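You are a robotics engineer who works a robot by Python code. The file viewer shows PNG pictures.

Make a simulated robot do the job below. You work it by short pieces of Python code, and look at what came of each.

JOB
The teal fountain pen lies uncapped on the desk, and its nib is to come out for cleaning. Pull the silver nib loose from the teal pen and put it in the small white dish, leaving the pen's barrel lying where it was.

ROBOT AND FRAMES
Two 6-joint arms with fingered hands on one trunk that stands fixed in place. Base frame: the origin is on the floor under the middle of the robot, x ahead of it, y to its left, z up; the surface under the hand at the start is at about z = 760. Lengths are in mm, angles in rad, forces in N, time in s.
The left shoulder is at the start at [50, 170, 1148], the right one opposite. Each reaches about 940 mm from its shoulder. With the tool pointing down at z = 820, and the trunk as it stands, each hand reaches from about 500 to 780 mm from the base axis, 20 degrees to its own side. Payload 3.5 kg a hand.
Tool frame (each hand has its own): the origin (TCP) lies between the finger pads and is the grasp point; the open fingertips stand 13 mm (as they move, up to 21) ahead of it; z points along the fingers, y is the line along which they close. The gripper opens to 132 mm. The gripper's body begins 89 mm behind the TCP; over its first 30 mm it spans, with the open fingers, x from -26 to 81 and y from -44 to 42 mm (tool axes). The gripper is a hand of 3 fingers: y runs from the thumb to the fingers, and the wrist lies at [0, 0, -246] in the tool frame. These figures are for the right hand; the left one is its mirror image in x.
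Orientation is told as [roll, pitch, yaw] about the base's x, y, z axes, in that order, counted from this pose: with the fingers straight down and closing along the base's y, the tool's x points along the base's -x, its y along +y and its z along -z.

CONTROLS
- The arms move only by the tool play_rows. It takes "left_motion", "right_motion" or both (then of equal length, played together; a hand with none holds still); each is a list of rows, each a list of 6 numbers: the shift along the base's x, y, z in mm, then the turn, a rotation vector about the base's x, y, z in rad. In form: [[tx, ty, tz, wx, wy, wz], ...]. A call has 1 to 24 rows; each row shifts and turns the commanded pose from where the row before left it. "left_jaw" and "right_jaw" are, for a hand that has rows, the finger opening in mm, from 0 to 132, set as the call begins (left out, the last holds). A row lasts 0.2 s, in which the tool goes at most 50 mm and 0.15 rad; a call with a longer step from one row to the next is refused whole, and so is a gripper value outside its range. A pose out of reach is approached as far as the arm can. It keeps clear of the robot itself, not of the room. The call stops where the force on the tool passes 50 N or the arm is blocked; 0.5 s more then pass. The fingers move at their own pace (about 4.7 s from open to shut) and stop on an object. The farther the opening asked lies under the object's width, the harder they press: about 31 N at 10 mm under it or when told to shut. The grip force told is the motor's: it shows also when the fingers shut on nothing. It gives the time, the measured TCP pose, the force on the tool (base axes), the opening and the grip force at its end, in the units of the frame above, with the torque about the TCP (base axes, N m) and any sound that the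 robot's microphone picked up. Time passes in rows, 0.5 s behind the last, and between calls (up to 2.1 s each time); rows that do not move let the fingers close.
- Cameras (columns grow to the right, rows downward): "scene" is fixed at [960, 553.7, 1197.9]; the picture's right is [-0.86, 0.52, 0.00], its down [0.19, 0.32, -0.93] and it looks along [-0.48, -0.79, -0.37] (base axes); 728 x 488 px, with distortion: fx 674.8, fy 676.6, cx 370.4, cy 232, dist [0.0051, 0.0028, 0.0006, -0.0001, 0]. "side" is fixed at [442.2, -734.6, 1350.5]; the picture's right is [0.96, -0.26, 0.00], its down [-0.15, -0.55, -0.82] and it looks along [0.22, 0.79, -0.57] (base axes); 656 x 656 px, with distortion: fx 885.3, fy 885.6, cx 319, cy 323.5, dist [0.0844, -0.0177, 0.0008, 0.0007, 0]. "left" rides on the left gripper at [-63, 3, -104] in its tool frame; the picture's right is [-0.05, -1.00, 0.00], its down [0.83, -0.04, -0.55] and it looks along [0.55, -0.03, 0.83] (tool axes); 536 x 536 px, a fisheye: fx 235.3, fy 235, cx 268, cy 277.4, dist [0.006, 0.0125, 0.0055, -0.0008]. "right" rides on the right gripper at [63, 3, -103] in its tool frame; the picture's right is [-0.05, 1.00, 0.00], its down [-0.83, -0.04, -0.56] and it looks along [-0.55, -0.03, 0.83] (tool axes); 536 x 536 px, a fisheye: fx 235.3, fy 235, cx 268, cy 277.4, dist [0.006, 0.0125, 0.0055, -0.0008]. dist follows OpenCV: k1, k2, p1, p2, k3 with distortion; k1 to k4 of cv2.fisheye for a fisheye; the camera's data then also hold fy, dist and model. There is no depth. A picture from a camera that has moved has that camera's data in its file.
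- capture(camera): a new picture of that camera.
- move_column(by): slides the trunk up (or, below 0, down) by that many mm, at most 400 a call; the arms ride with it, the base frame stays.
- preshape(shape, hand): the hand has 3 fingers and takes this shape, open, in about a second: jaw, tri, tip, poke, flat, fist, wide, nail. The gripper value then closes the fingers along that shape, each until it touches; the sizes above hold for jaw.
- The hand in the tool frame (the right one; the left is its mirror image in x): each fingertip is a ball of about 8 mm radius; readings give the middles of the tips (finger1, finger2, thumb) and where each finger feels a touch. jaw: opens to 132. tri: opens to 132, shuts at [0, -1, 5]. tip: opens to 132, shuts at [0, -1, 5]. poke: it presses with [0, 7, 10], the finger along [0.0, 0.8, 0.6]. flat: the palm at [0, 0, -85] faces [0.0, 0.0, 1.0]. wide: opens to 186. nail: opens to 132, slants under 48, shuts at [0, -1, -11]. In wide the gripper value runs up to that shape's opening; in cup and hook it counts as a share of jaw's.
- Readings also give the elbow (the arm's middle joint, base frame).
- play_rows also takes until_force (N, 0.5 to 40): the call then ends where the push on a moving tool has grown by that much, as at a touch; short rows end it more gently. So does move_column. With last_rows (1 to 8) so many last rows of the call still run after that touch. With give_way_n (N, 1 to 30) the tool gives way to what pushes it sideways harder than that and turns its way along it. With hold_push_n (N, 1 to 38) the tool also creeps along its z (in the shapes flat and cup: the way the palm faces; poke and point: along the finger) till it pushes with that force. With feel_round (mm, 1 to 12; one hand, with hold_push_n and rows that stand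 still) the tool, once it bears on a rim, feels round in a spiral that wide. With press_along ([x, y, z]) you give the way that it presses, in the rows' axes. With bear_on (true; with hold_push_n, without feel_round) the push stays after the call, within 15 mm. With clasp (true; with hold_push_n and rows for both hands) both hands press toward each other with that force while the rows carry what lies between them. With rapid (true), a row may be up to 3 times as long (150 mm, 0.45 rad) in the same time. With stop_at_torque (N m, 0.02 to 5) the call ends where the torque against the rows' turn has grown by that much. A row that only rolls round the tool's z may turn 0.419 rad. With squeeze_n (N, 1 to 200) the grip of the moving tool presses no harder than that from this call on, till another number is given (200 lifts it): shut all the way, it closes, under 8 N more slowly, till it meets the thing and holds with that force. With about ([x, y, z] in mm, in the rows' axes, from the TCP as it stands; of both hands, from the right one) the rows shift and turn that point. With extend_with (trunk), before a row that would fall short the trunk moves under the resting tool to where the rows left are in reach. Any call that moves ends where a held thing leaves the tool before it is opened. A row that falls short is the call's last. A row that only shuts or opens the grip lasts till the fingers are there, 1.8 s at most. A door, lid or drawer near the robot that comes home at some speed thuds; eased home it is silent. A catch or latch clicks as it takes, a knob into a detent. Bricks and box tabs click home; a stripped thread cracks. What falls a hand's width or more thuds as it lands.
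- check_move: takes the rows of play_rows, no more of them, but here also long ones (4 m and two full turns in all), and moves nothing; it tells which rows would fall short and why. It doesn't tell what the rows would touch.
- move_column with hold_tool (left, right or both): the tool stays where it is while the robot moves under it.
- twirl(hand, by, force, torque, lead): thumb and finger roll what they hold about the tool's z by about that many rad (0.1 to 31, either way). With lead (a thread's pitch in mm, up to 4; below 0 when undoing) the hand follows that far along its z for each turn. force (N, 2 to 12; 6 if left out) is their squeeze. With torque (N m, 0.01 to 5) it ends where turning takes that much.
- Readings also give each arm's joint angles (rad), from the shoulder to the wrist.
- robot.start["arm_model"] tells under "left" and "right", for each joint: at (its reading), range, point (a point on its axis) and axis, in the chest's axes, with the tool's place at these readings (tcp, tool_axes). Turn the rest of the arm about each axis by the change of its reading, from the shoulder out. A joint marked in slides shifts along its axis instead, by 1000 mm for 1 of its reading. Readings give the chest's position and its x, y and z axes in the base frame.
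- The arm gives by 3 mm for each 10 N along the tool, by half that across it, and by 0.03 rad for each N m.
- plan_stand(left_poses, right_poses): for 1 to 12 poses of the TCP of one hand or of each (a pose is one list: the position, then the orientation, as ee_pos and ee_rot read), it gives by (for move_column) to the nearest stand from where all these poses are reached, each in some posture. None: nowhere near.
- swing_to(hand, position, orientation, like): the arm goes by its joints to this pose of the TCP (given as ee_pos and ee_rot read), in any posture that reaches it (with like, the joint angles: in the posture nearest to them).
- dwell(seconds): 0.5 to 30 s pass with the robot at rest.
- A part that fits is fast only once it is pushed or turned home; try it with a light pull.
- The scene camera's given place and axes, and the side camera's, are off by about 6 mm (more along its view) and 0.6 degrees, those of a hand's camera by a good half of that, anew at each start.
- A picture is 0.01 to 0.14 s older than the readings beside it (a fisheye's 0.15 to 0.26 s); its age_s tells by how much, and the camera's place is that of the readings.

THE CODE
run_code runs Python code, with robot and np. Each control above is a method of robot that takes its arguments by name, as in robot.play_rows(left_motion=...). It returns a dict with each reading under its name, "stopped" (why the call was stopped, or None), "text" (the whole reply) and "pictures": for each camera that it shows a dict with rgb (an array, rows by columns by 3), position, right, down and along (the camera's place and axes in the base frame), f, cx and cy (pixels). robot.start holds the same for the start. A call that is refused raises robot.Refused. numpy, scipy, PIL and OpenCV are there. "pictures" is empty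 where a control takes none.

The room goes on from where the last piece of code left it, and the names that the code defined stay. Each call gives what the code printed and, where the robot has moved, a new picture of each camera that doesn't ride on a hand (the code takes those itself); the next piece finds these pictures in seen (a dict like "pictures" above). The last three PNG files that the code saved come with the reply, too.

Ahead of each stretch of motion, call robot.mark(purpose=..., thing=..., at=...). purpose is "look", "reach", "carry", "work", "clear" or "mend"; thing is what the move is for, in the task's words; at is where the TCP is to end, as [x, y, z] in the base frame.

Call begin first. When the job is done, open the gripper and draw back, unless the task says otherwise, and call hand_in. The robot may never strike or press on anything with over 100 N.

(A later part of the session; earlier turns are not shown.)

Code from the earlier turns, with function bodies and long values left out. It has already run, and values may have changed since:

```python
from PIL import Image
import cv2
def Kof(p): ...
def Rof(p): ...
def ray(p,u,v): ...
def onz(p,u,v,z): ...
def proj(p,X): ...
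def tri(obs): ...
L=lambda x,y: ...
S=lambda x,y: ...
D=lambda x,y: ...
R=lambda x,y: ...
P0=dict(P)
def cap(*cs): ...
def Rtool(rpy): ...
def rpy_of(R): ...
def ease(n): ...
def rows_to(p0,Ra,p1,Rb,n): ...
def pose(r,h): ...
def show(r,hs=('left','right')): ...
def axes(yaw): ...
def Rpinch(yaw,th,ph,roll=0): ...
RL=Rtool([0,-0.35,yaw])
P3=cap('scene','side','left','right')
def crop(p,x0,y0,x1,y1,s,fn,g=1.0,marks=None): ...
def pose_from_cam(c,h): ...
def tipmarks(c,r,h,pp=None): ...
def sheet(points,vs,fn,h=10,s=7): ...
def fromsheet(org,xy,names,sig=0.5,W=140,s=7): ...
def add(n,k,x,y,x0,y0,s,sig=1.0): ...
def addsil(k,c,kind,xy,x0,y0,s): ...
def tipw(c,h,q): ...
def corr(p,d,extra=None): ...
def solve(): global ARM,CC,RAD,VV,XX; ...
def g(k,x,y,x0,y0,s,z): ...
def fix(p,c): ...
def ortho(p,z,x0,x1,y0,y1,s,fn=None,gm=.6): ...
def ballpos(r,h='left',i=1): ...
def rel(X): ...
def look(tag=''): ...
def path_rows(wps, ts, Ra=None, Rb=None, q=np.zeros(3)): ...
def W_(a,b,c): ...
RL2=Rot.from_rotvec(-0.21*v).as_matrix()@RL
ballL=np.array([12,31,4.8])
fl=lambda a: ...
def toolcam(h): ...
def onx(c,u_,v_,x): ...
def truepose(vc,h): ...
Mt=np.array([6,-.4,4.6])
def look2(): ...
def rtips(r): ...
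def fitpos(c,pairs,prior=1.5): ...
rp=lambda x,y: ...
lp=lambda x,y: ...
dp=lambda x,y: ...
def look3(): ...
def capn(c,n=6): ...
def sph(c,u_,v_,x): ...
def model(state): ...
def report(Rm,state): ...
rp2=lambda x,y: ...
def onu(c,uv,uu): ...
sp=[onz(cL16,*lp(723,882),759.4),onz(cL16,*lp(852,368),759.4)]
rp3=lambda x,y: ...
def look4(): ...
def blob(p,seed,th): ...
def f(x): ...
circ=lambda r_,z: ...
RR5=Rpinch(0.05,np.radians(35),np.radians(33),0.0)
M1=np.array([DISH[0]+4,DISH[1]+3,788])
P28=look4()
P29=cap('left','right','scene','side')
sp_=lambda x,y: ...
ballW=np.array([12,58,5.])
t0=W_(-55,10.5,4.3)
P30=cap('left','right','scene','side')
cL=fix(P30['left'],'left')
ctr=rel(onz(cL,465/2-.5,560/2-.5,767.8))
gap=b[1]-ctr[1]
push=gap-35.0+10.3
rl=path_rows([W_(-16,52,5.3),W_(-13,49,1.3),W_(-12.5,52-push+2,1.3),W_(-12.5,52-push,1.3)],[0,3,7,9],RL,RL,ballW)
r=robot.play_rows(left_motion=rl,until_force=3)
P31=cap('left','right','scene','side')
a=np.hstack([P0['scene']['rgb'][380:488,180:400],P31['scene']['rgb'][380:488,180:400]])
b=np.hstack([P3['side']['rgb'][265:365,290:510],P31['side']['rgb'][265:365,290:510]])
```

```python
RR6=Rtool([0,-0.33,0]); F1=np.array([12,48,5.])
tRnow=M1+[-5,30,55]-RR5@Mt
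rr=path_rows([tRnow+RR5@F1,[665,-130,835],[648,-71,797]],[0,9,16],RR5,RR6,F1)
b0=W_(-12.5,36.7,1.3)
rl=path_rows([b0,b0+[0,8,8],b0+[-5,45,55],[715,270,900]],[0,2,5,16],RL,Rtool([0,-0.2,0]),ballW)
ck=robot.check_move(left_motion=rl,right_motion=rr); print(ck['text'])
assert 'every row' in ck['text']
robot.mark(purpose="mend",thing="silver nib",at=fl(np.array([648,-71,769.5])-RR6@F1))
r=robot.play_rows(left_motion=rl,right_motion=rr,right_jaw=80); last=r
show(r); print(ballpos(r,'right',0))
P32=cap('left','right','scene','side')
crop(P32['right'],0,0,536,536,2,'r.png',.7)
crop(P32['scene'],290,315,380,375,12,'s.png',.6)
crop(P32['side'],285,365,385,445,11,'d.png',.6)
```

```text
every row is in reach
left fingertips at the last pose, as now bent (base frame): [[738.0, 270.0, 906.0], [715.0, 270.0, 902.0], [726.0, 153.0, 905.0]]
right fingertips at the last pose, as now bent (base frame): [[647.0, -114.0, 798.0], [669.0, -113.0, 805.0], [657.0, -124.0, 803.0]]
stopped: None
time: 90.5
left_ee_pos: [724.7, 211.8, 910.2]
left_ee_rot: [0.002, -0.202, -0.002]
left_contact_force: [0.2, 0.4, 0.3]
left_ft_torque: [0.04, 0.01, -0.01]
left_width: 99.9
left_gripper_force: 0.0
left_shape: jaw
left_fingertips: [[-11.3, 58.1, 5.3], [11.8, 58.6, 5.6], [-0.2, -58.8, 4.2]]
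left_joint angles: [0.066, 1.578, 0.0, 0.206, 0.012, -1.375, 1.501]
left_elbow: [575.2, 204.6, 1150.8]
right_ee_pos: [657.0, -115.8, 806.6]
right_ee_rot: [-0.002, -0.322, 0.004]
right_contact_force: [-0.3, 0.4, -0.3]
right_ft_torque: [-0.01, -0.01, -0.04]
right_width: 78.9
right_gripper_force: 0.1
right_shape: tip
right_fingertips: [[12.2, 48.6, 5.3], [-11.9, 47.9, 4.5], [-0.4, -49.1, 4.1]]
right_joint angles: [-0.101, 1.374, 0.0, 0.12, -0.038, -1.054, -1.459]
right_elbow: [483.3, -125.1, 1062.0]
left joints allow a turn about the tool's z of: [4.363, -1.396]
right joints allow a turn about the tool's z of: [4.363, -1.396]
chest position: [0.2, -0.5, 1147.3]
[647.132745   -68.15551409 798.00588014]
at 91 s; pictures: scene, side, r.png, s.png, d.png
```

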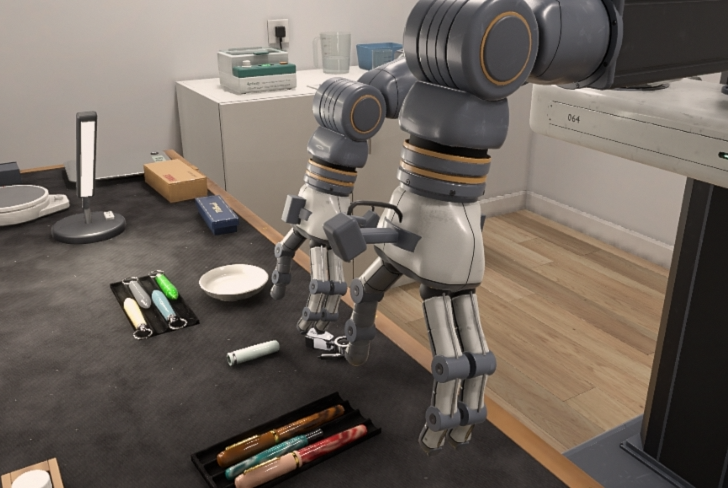

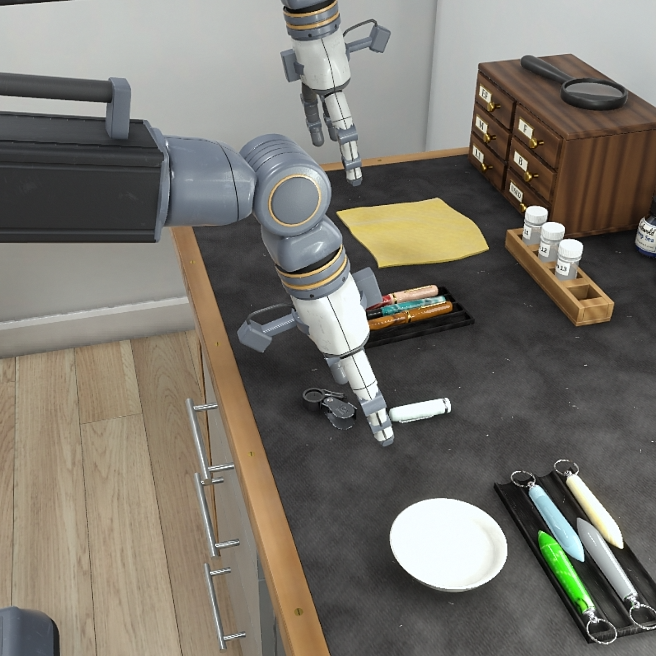

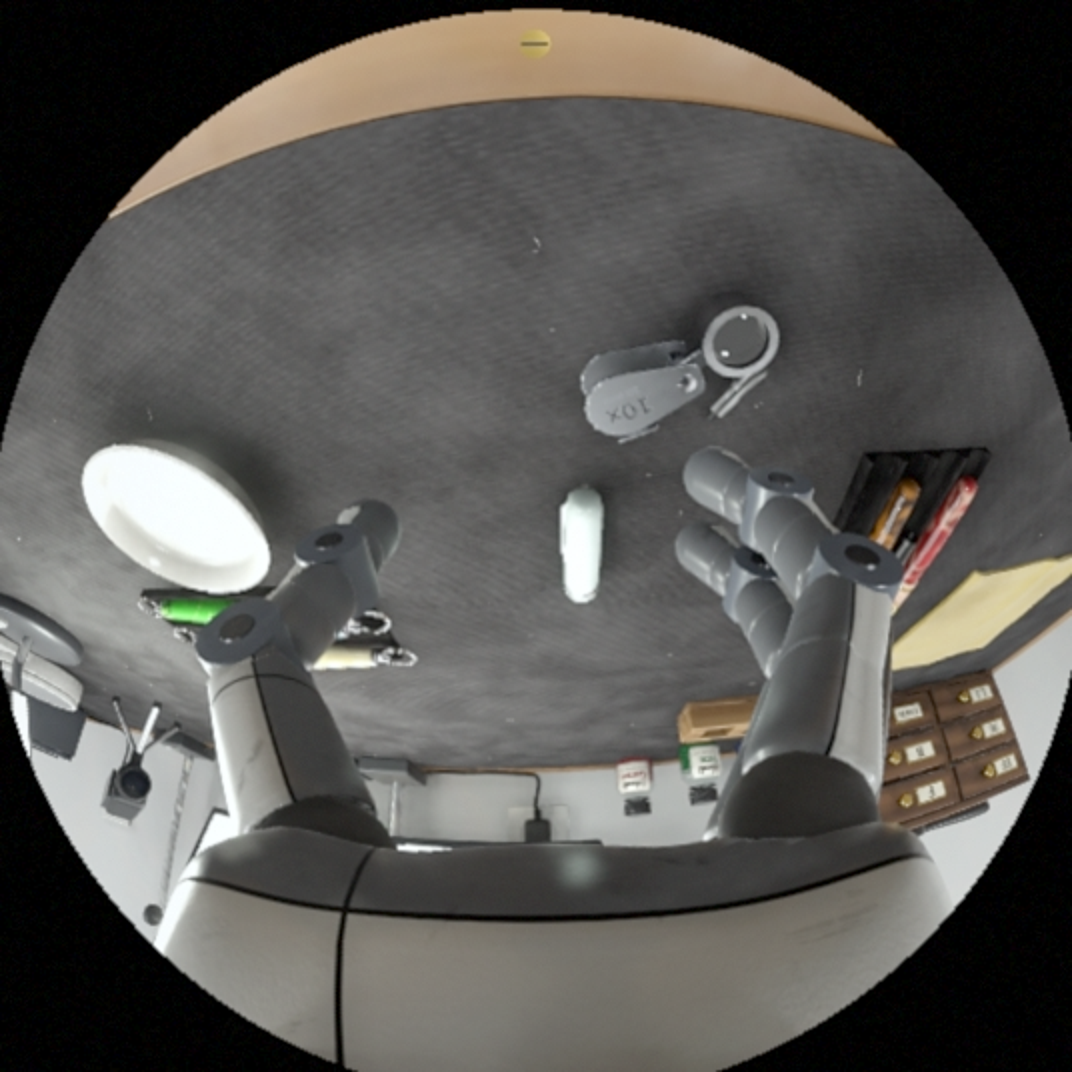

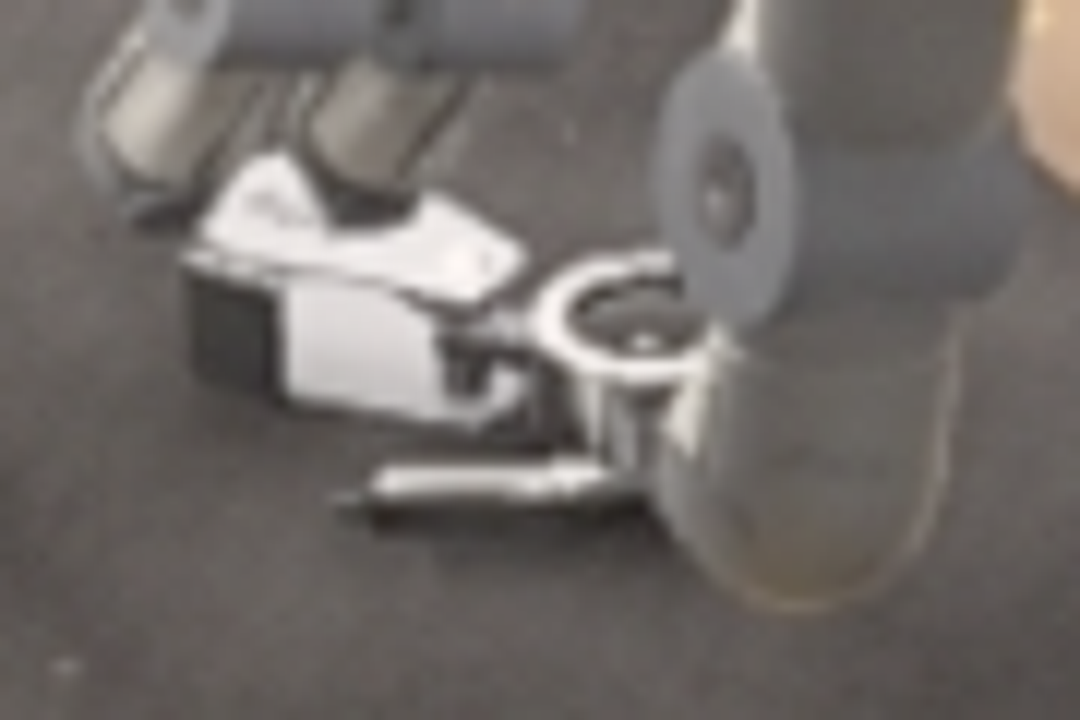

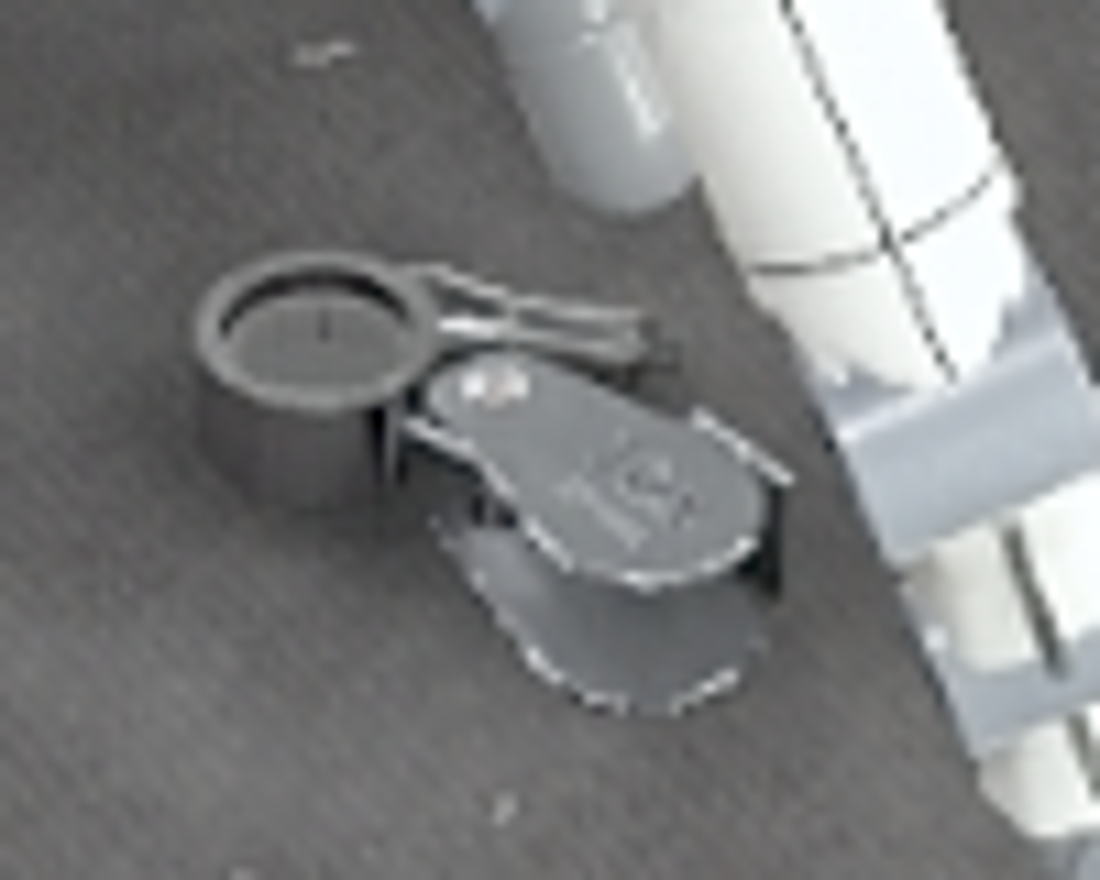

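```python
cR=fitpos(fix(P32['right'],'right'),[(XX['s1'],np.array([535/2-.5,44/2-.5])),(sp[0],np.array([859/2-.5,378/2-.5]))])
p,Rm=truepose(cR,'right'); print('F1',(p+Rm@[12,48.3,5]).round(1))
print('ring',tri([(cR,741/2-.5,342/2-.5),(VV['D'],285+317/11-.5,365+330/11-.5)]))
print('rivet',tri([(cR,688/2-.5,381/2-.5),(VV['D'],285+497/11-.5,365+385/11-.5),(VV['S'],290+455/12-.5,315+257/12-.5)]))
print('wall end',tri([(VV['D'],285+700/11-.5,365+412/11-.5),(VV['S'],290+283/12-.5,315+283/12-.5),(cR,658/2-.5,427/2-.5)]))
Image.fromarray(np.hstack([ortho(cR,762.5,600,680,-115,-25,7,gm=.6),ortho(cR,775,600,680,-115,-25,7,gm=.6)])).save('o.png')
```

```text
fit [ 1.5 -2.8  1.9] [-0.5 -0.5 -0.4  1.3  1.  -1.9  1.3]
F1 [646.9 -72.6 799.7]
ring (array([619.74625279, -61.67308449, 772.40447969]), [array([0. , 0.2]), array([-0.1,  0.1])])
rivet (array([632.66322389, -77.47624811, 775.86601781]), [array([-1.1,  1.5]), array([-0.1,  0. ]), array([0.8, 0.3])])
wall end (array([649.8107155 , -84.0395395 , 774.67968035]), [array([-0.4, -0.3]), array([0.2, 0.4]), array([-0.9,  0.6])])
at 91 s; pictures: o.png
```

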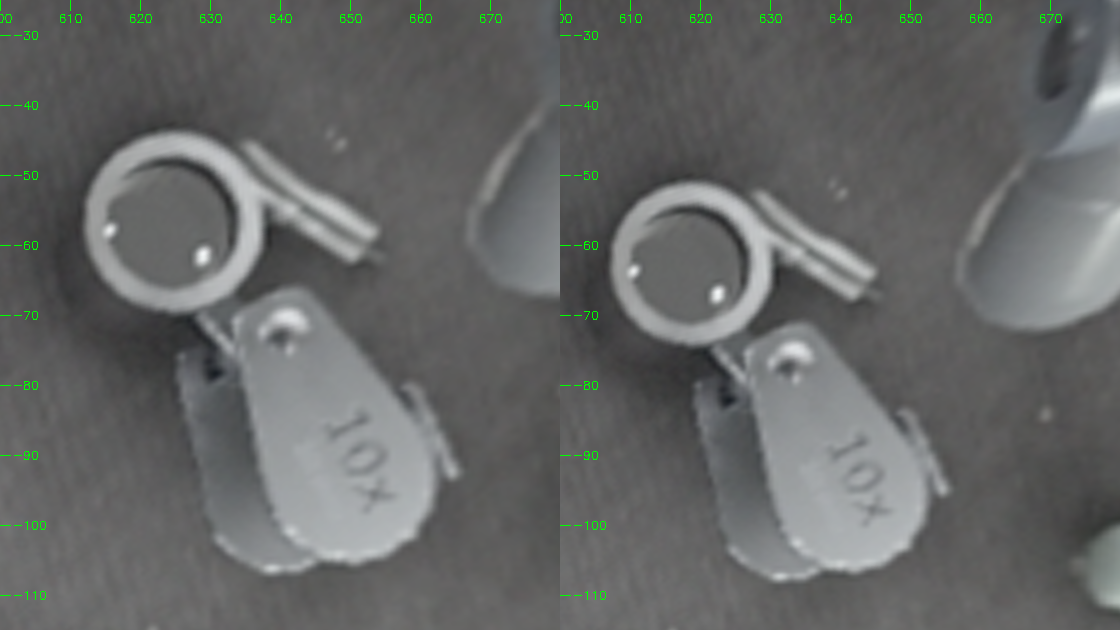

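```python
def sim(path,mu,R=8.8):
    th=np.arctan2(.55,-.83); c=np.array([652,-60.])+15*np.array([np.cos(th),np.sin(th)]); k=7.5**2
    pts_=np.vstack([np.linspace(a,b,int(np.linalg.norm(np.subtract(b,a))/.1)+1) for a,b in zip(path[:-1],path[1:])])
    def resolve(p,vp,Rr,mu,hi):
        nonlocal c,th
        a=np.array([np.cos(th),np.sin(th)]); s=np.clip((p-c)@a,-14,hi); q=c+s*a; d=np.linalg.norm(q-p)
        if d>=Rr: return
        n=(q-p)/d; t=np.array([-n[1],n[0]]); rr_=q-n*2.5-c; j=np.array([-rr_[1],rr_[0]]); Mm=np.eye(2)+np.outer(j,j)/k
        f=np.linalg.solve(Mm,n*(Rr-d)+t*(vp@t))
        if abs(f@t)>mu*(f@n):
            e=n+np.sign(f@t)*mu*t; f=e*(Rr-d)/max(n@Mm@e,.2)
        c=c+f; th+=j@f/k
    for p,p0 in zip(pts_[1:],pts_[:-1]):
        resolve(p,p-p0,R,mu,14); resolve(np.array([619.7,-61.7]),np.zeros(2),14,.3,20)
    return c.round(0),round(np.degrees(th))
for path in ([(647,-70),(647,-25)],[(647,-70),(632,-25)],[(650,-70),(640,-60),(634,-45),(640,-15)],[(654,-70),(639.5,-58),(625,-38),(622,-10)],[(664,-68),(622,-38)],[(662,-70),(625,-25)],[(660,-72),(632,-22)]):
    print(path,[sim(path,m) for m in (.2,.5,.9)])
```

```text
[(647, -70), (647, -25)] [(array([635., -31.]), 248), (array([636., -31.]), 250), (array([636., -30.]), 251)]
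[(647, -70), (632, -25)] [(array([632., -16.]), 180), (array([627., -18.]), 217), (array([625., -20.]), 237)]
[(650, -70), (640, -60), (634, -45), (640, -15)] [(array([649., -32.]), 92), (array([645.,  -7.]), 143), (array([637.,  -7.]), 205)]
[(654, -70), (639.5, -58), (625, -38), (622, -10)] [(array([642., -40.]), 128), (array([638., -35.]), 117), (array([626.,  -2.]), 142)]
[(664, -68), (622, -38)] [(array([601., -30.]), 162), (array([601., -30.]), 162), (array([601., -30.]), 162)]
[(662, -70), (625, -25)] [(array([613., -35.]), 254), (array([612., -39.]), 252), (array([612., -39.]), 253)]
[(660, -72), (632, -22)] [(array([622., -28.]), 258), (array([617., -38.]), 241), (array([617., -37.]), 242)]
at 91 s; pictures: none, as the robot has not moved
```

```python
rows=[[0.1,.3,-5,0,0,0]]*4+[[0,0,-4,0,0,0],[0,0,-2,0,0,0]]+[[0,0,-.8,0,0,0]]*6
r=robot.play_rows(right_motion=rows,until_force=2); last=r
show(r,['right']); print(ballpos(r,'right',0))
P33=cap('right','scene','side')
crop(P33['right'],270,140,430,290,7,'r.png',.6)
crop(P33['side'],285,350,385,445,10,'d.png',.6)
```

```text
stopped: stopped in row 12 (right hand): the force on the tool changed by as much as was asked; the commanded pose now lies on the row's line, as far along as the tool got
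time: 93.4
right_ee_pos: [656.1, -115.8, 778.2]
right_ee_rot: [0.002, -0.321, 0.002]
right_contact_force: [-0.2, -1.0, 2.7]
right_ft_torque: [0.07, 0.07, -0.01]
right_width: 79.8
right_gripper_force: 0.0
right_shape: tip
right_fingertips: [[12.2, 48.6, 5.3], [-11.9, 47.9, 4.5], [-0.4, -49.1, 4.1]]
right_touch: [[15.7, 49.7, 14.1], -, -]
right_joint angles: [-0.101, 1.323, 0.0, 0.127, -0.037, -1.002, -1.457]
right_elbow: [480.9, -125.4, 1038.6]
right joints allow a turn about the tool's z of: [4.363, -1.571]
chest position: [0.1, -0.6, 1147.3]
stopped in row 12 (right hand): the force on the tool changed by as much as was asked; the commanded pose now lies on the row's line, as far along as the tool got
[646.25950978 -68.11443342 769.80021958]
at 93 s; pictures: scene, side, r.png, d.png
```

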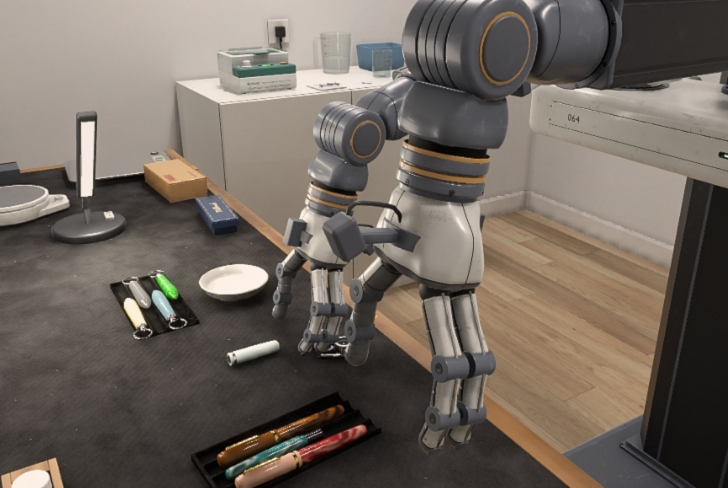

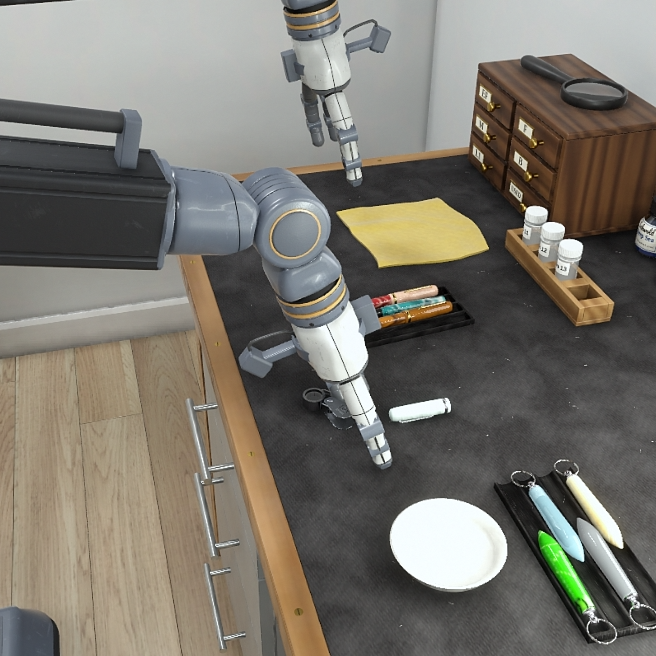

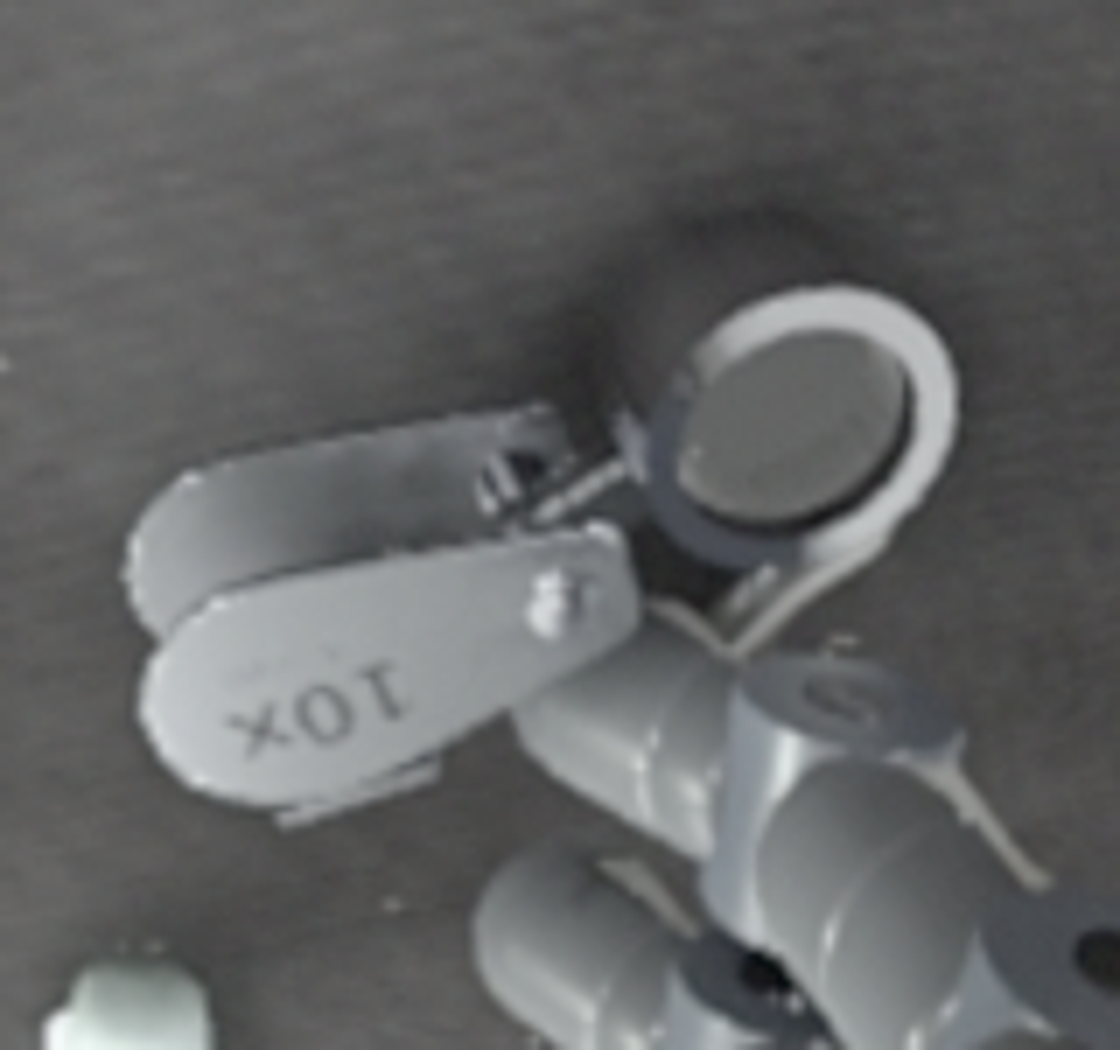

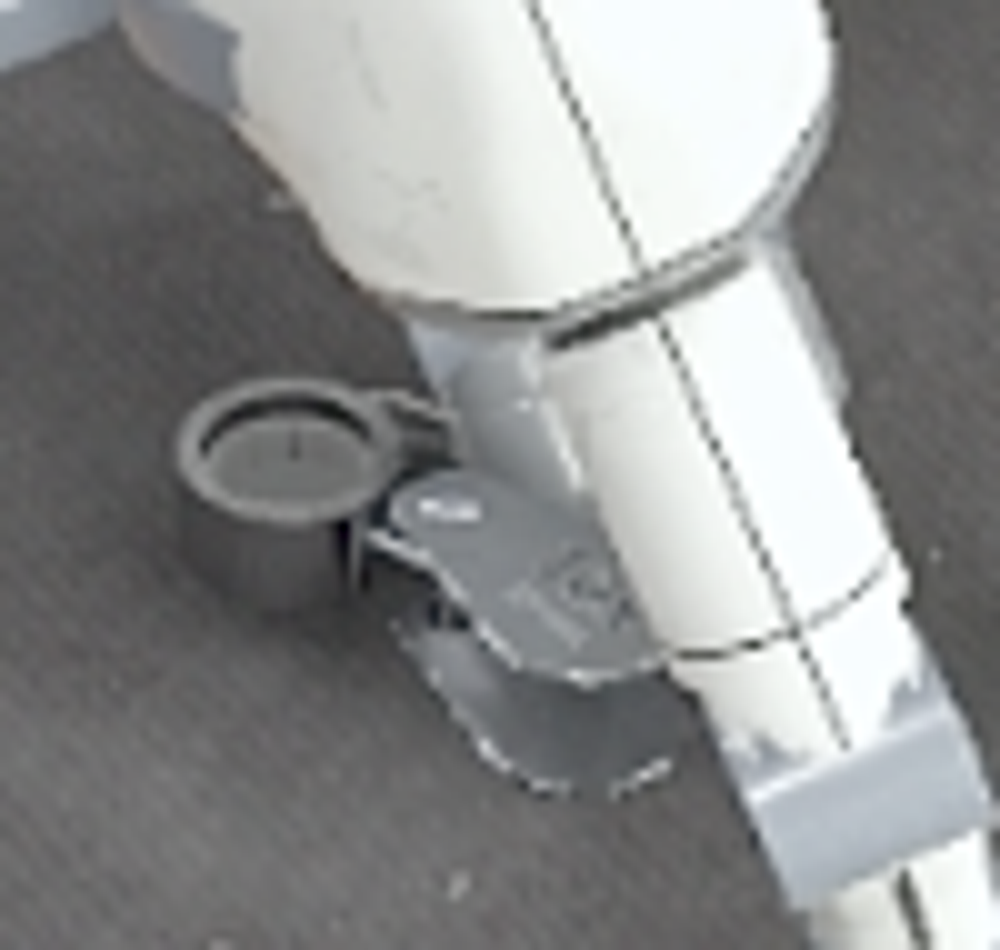

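```python
a=np.array([646.5,-70,769.5])
robot.mark(purpose="mend",thing="silver nib",at=fl(a+[-14,41,1]-RR6@F1))
rows=[[0,0,1.2,0,0,0]]+path_rows([a,a+[-14,41,0]],[0,10],RR6,RR6,F1)
r=robot.play_rows(right_motion=rows,until_force=4.5); last=r
show(r,['right']); print(ballpos(r,'right',0))
if not r['stopped']:
    r=robot.play_rows(right_motion=path_rows([[0,0,0],[1,-3,10],[2,0,50]],[0,2,6])); last=r
P34=cap('right','scene','side','left')
crop(P34['right'],220,100,480,330,4.5,'r.png',.6)
crop(P34['side'],265,330,385,445,9,'d.png',.6)
```

```text
stopped: None
time: 96.0
right_ee_pos: [643.4, -75.3, 780.1]
right_ee_rot: [0.0, -0.321, 0.004]
right_contact_force: [0.3, 0.3, -0.6]
right_ft_torque: [0.0, -0.02, 0.02]
right_width: 80.9
right_gripper_force: 0.0
right_shape: tip
right_fingertips: [[11.5, 47.7, 5.9], [-11.9, 47.9, 4.5], [-0.4, -49.1, 4.1]]
right_joint angles: [-0.182, 1.321, 0.0, 0.12, -0.07, -1.005, -1.363]
right_elbow: [468.5, -92.8, 1037.7]
right joints allow a turn about the tool's z of: [4.363, -1.571]
chest position: [0.2, -0.5, 1147.3]
[634.35020886 -28.54155414 771.25948325]
at 98 s; pictures: scene, side, r.png, d.png
```

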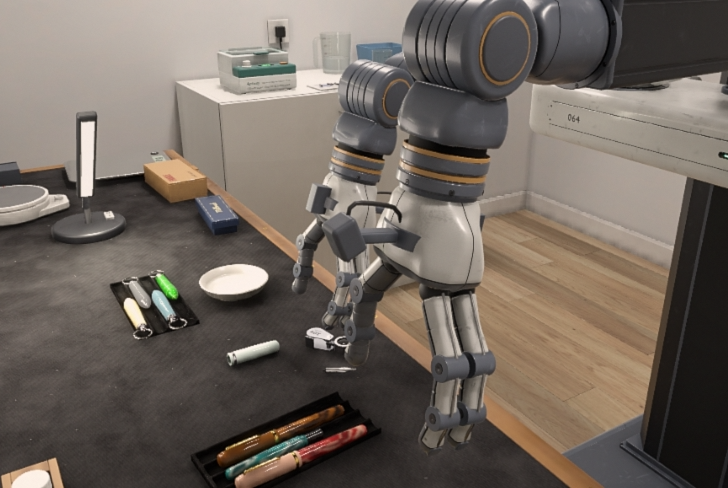

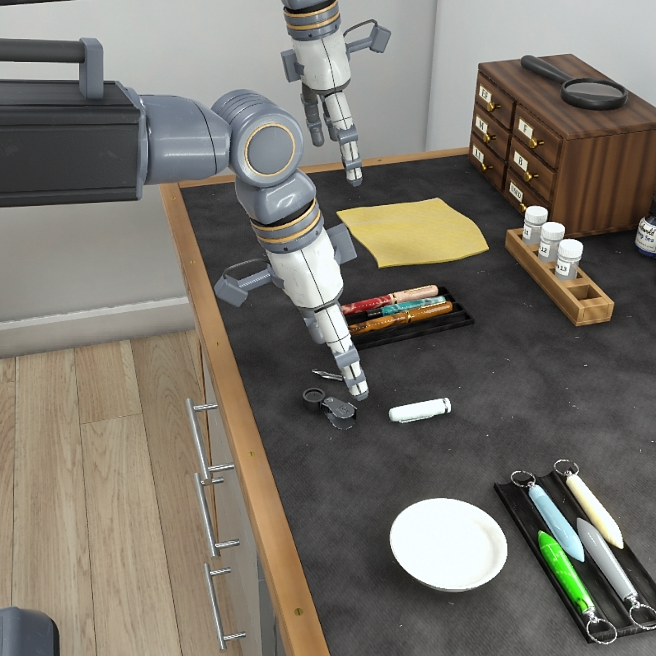

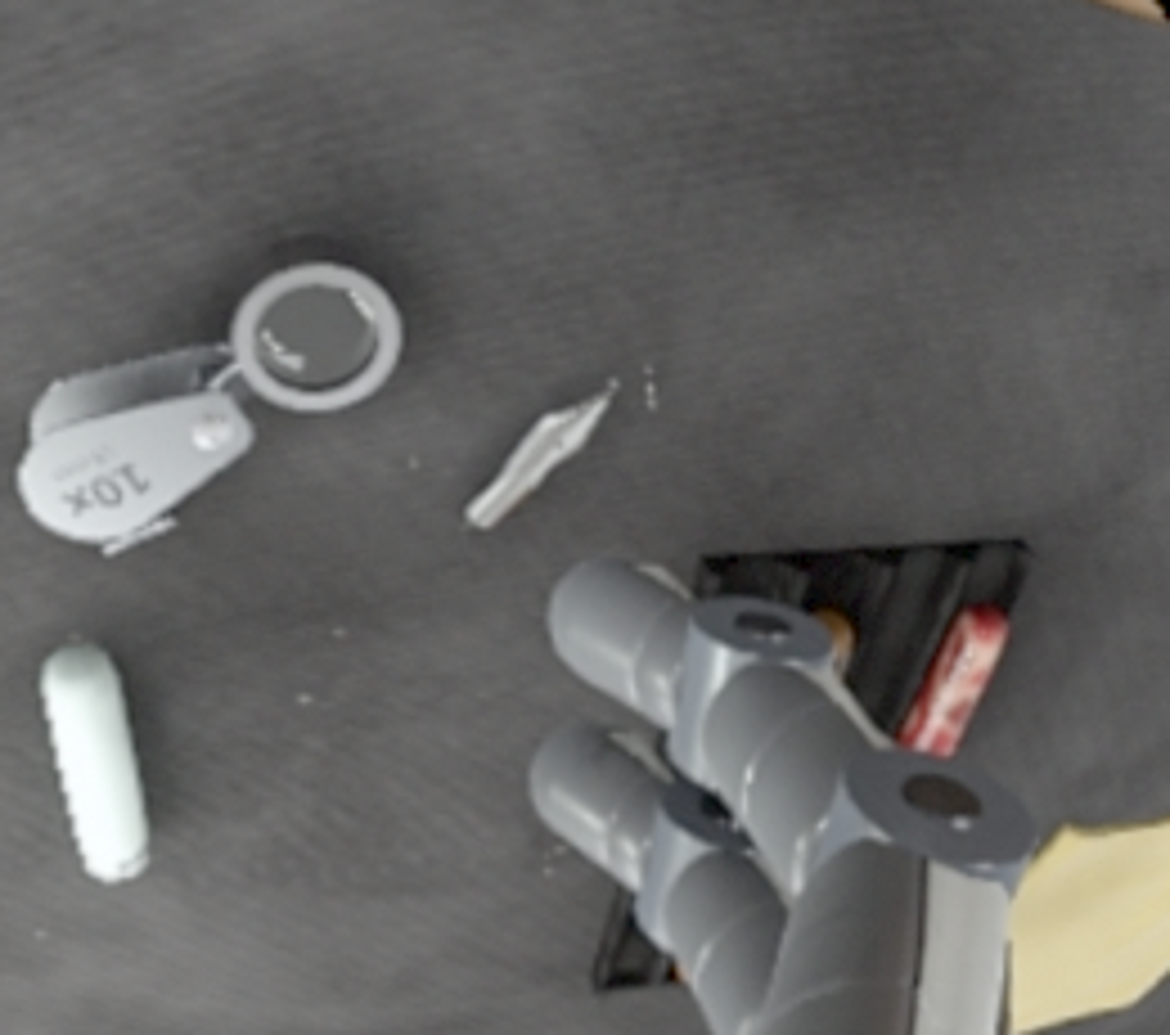

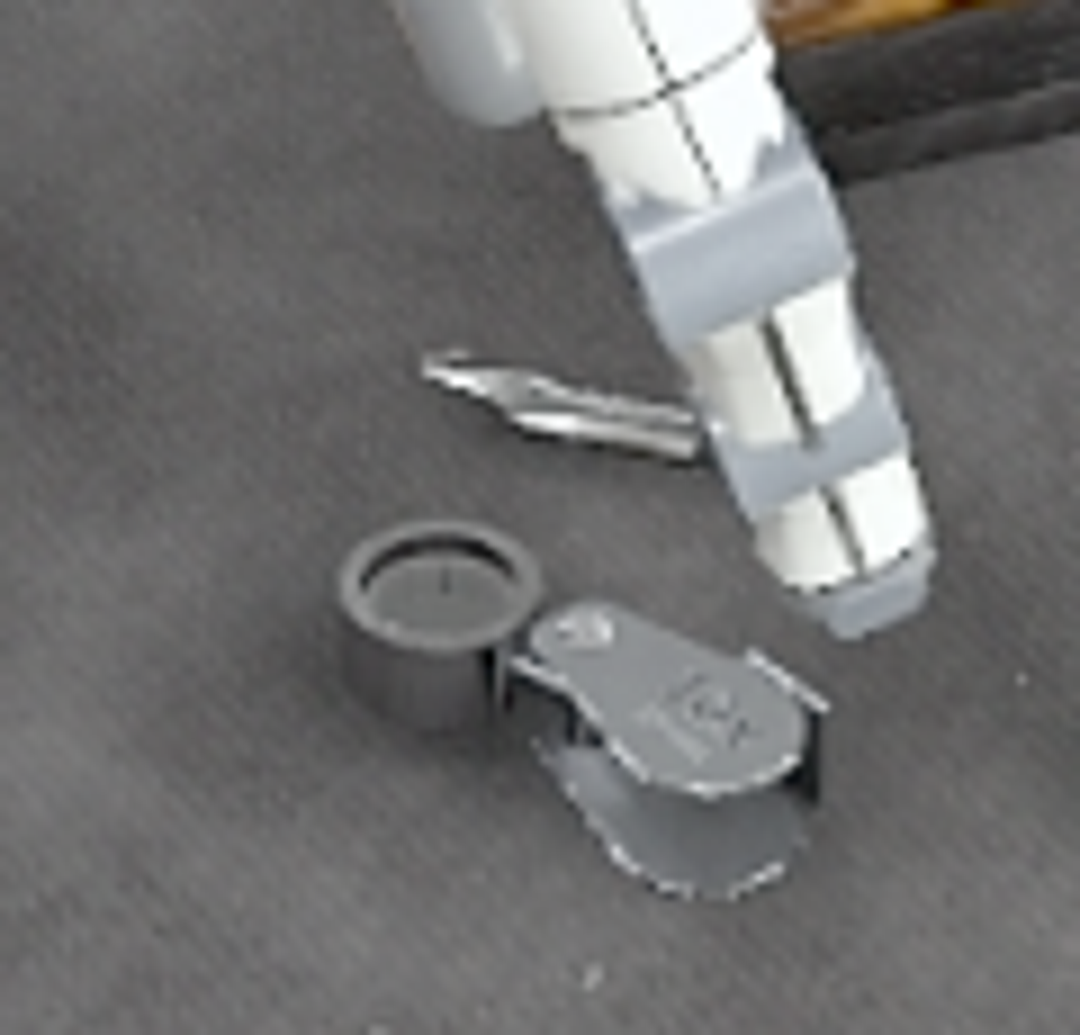

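```python
RING=np.array([619.7,-61.7,772.4])
rq=lambda x,y:np.array([220+x/4.5-.5,100+y/4.5-.5]); dq=lambda x,y:np.array([265+x/9-.5,330+y/9-.5])
cR=fitpos(fix(P34['right'],'right'),[(RING,rq(317,338)),(sp[0],rq(650,388))])
print(tri([(cR,*rq(615,381)),(VV['D'],*dq(420,362))]),tri([(cR,*rq(477,523)),(VV['D'],*dq(700,432))]))
p,Rm=truepose(cR,'right'); print(p.round(1),rpy_of(Rm),last['right_ee_pos'])
Image.fromarray(np.hstack([ortho(cR,763.5,595,685,-80,25,6.5,gm=.6),ortho(fix(P34['scene'],'scene'),763.5,595,685,-80,25,6.5,gm=.6)])).save('o.png')
cr=toolcam('right')
for nm,a,x in [('Td',(383,540),9.8),('Tm',(262,617),11.5),('Fd',(700,485),20.7),('Fm',(835,548),22.5)]: print(nm,onx(cr,a[0]/2-.5,a[1]/2-.5,x).round(1))
```

```text
fit [-0.4 -0.1 -1. ] [ 0.7 -0.9 -1.   0.7 -0.2 -0.1 -0.6]
(array([630.27172953, -13.89716269, 766.44484628]), [array([-0., -0.]), array([-0., -0.])]) (array([659.64197597, -33.41574898, 765.34843523]), [array([-0.2, -0.7]), array([ 0.3, -0.4])])
[643.2 -77.1 828.4] [-0.00356903 -0.32058342  0.00529108] [645.1, -74.5, 830.4]
Td [  9.8 -36.1 -18.2]
Tm [ 11.5 -53.7 -47.6]
Fd [ 20.7  35.7 -19. ]
Fm [ 22.5  52.7 -47.9]
at 98 s; pictures: o.png
```

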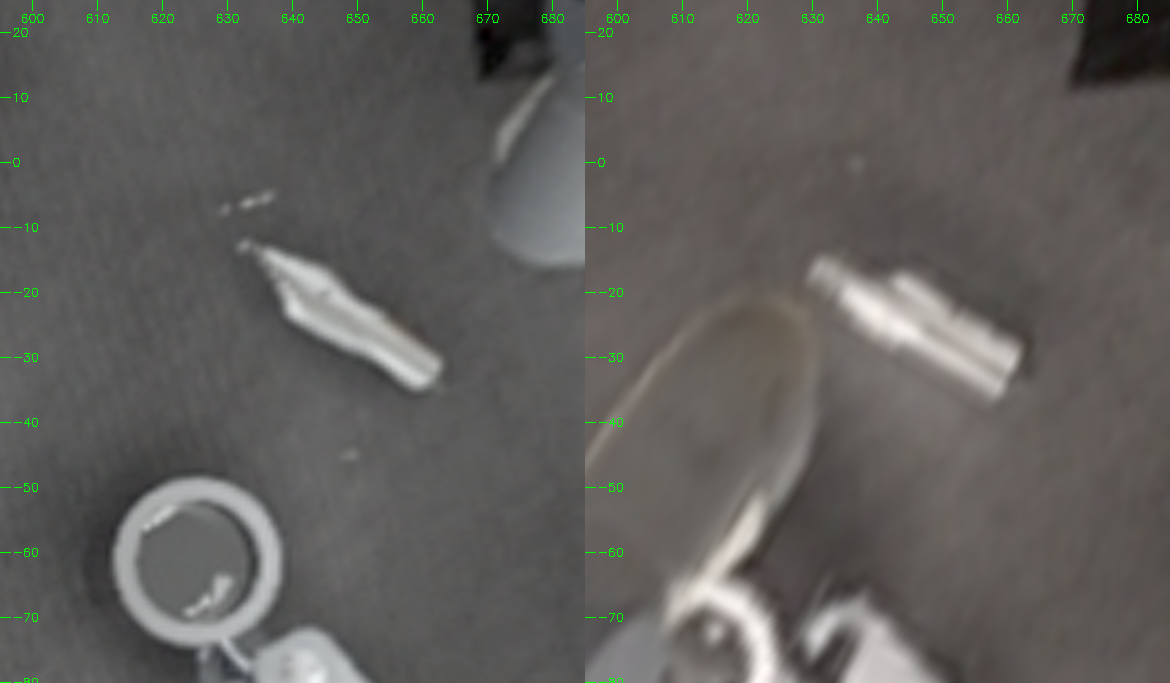

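```python
yawN=np.arctan2(-.545,.84); RN=Rtool([0,0,yawN]); xt,yt=RN[:,0],RN[:,1]
NC=np.array([648.7,-25.6,759.4])
robot.mark(purpose="mend",thing="silver nib",at=fl(NC+8*yt))
r=robot.preshape(shape='nail',hand='right')
p0=np.array([644.2,-76.5,829.5]); p1=NC+4*yt+[0,0,16]
rows=path_rows([p0,NC+4*yt+[0,0,45],p1],[0,15,22],RR6,RN)
r=robot.play_rows(right_motion=rows,right_jaw=16,squeeze_n=200); last=r
show(r,['right'])
P35=cap('right','scene','side')
def lookN(Q):
    crop(Q['right'],150,150,390,350,5,'r.png',.6)
    crop(Q['side'],275,320,385,440,9,'d.png',.6)
    crop(Q['scene'],295,320,385,400,12,'s.png',.6)
lookN(P35)
```

```text
stopped: None
time: 103.5
right_ee_pos: [650.6, -20.4, 775.1]
right_ee_rot: [-0.004, 0.0, -0.567]
right_contact_force: [0.3, 0.3, -0.4]
right_ft_torque: [-0.03, 0.03, -0.03]
right_width: 16.3
right_gripper_force: 0.0
right_shape: nail
right_fingertips: [[12.1, 15.1, -11.1], [-12.5, 15.2, -11.3], [-0.3, -17.2, -13.1]]
right_joint angles: [-0.244, 1.372, 0.0, 0.211, -0.003, -1.374, -0.756]
right_elbow: [554.3, -43.8, 1043.6]
right joints allow a turn about the tool's z of: [3.665, -2.269]
chest position: [0.2, -0.4, 1147.3]
at 103 s; pictures: scene, side, r.png, d.png, s.png
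```

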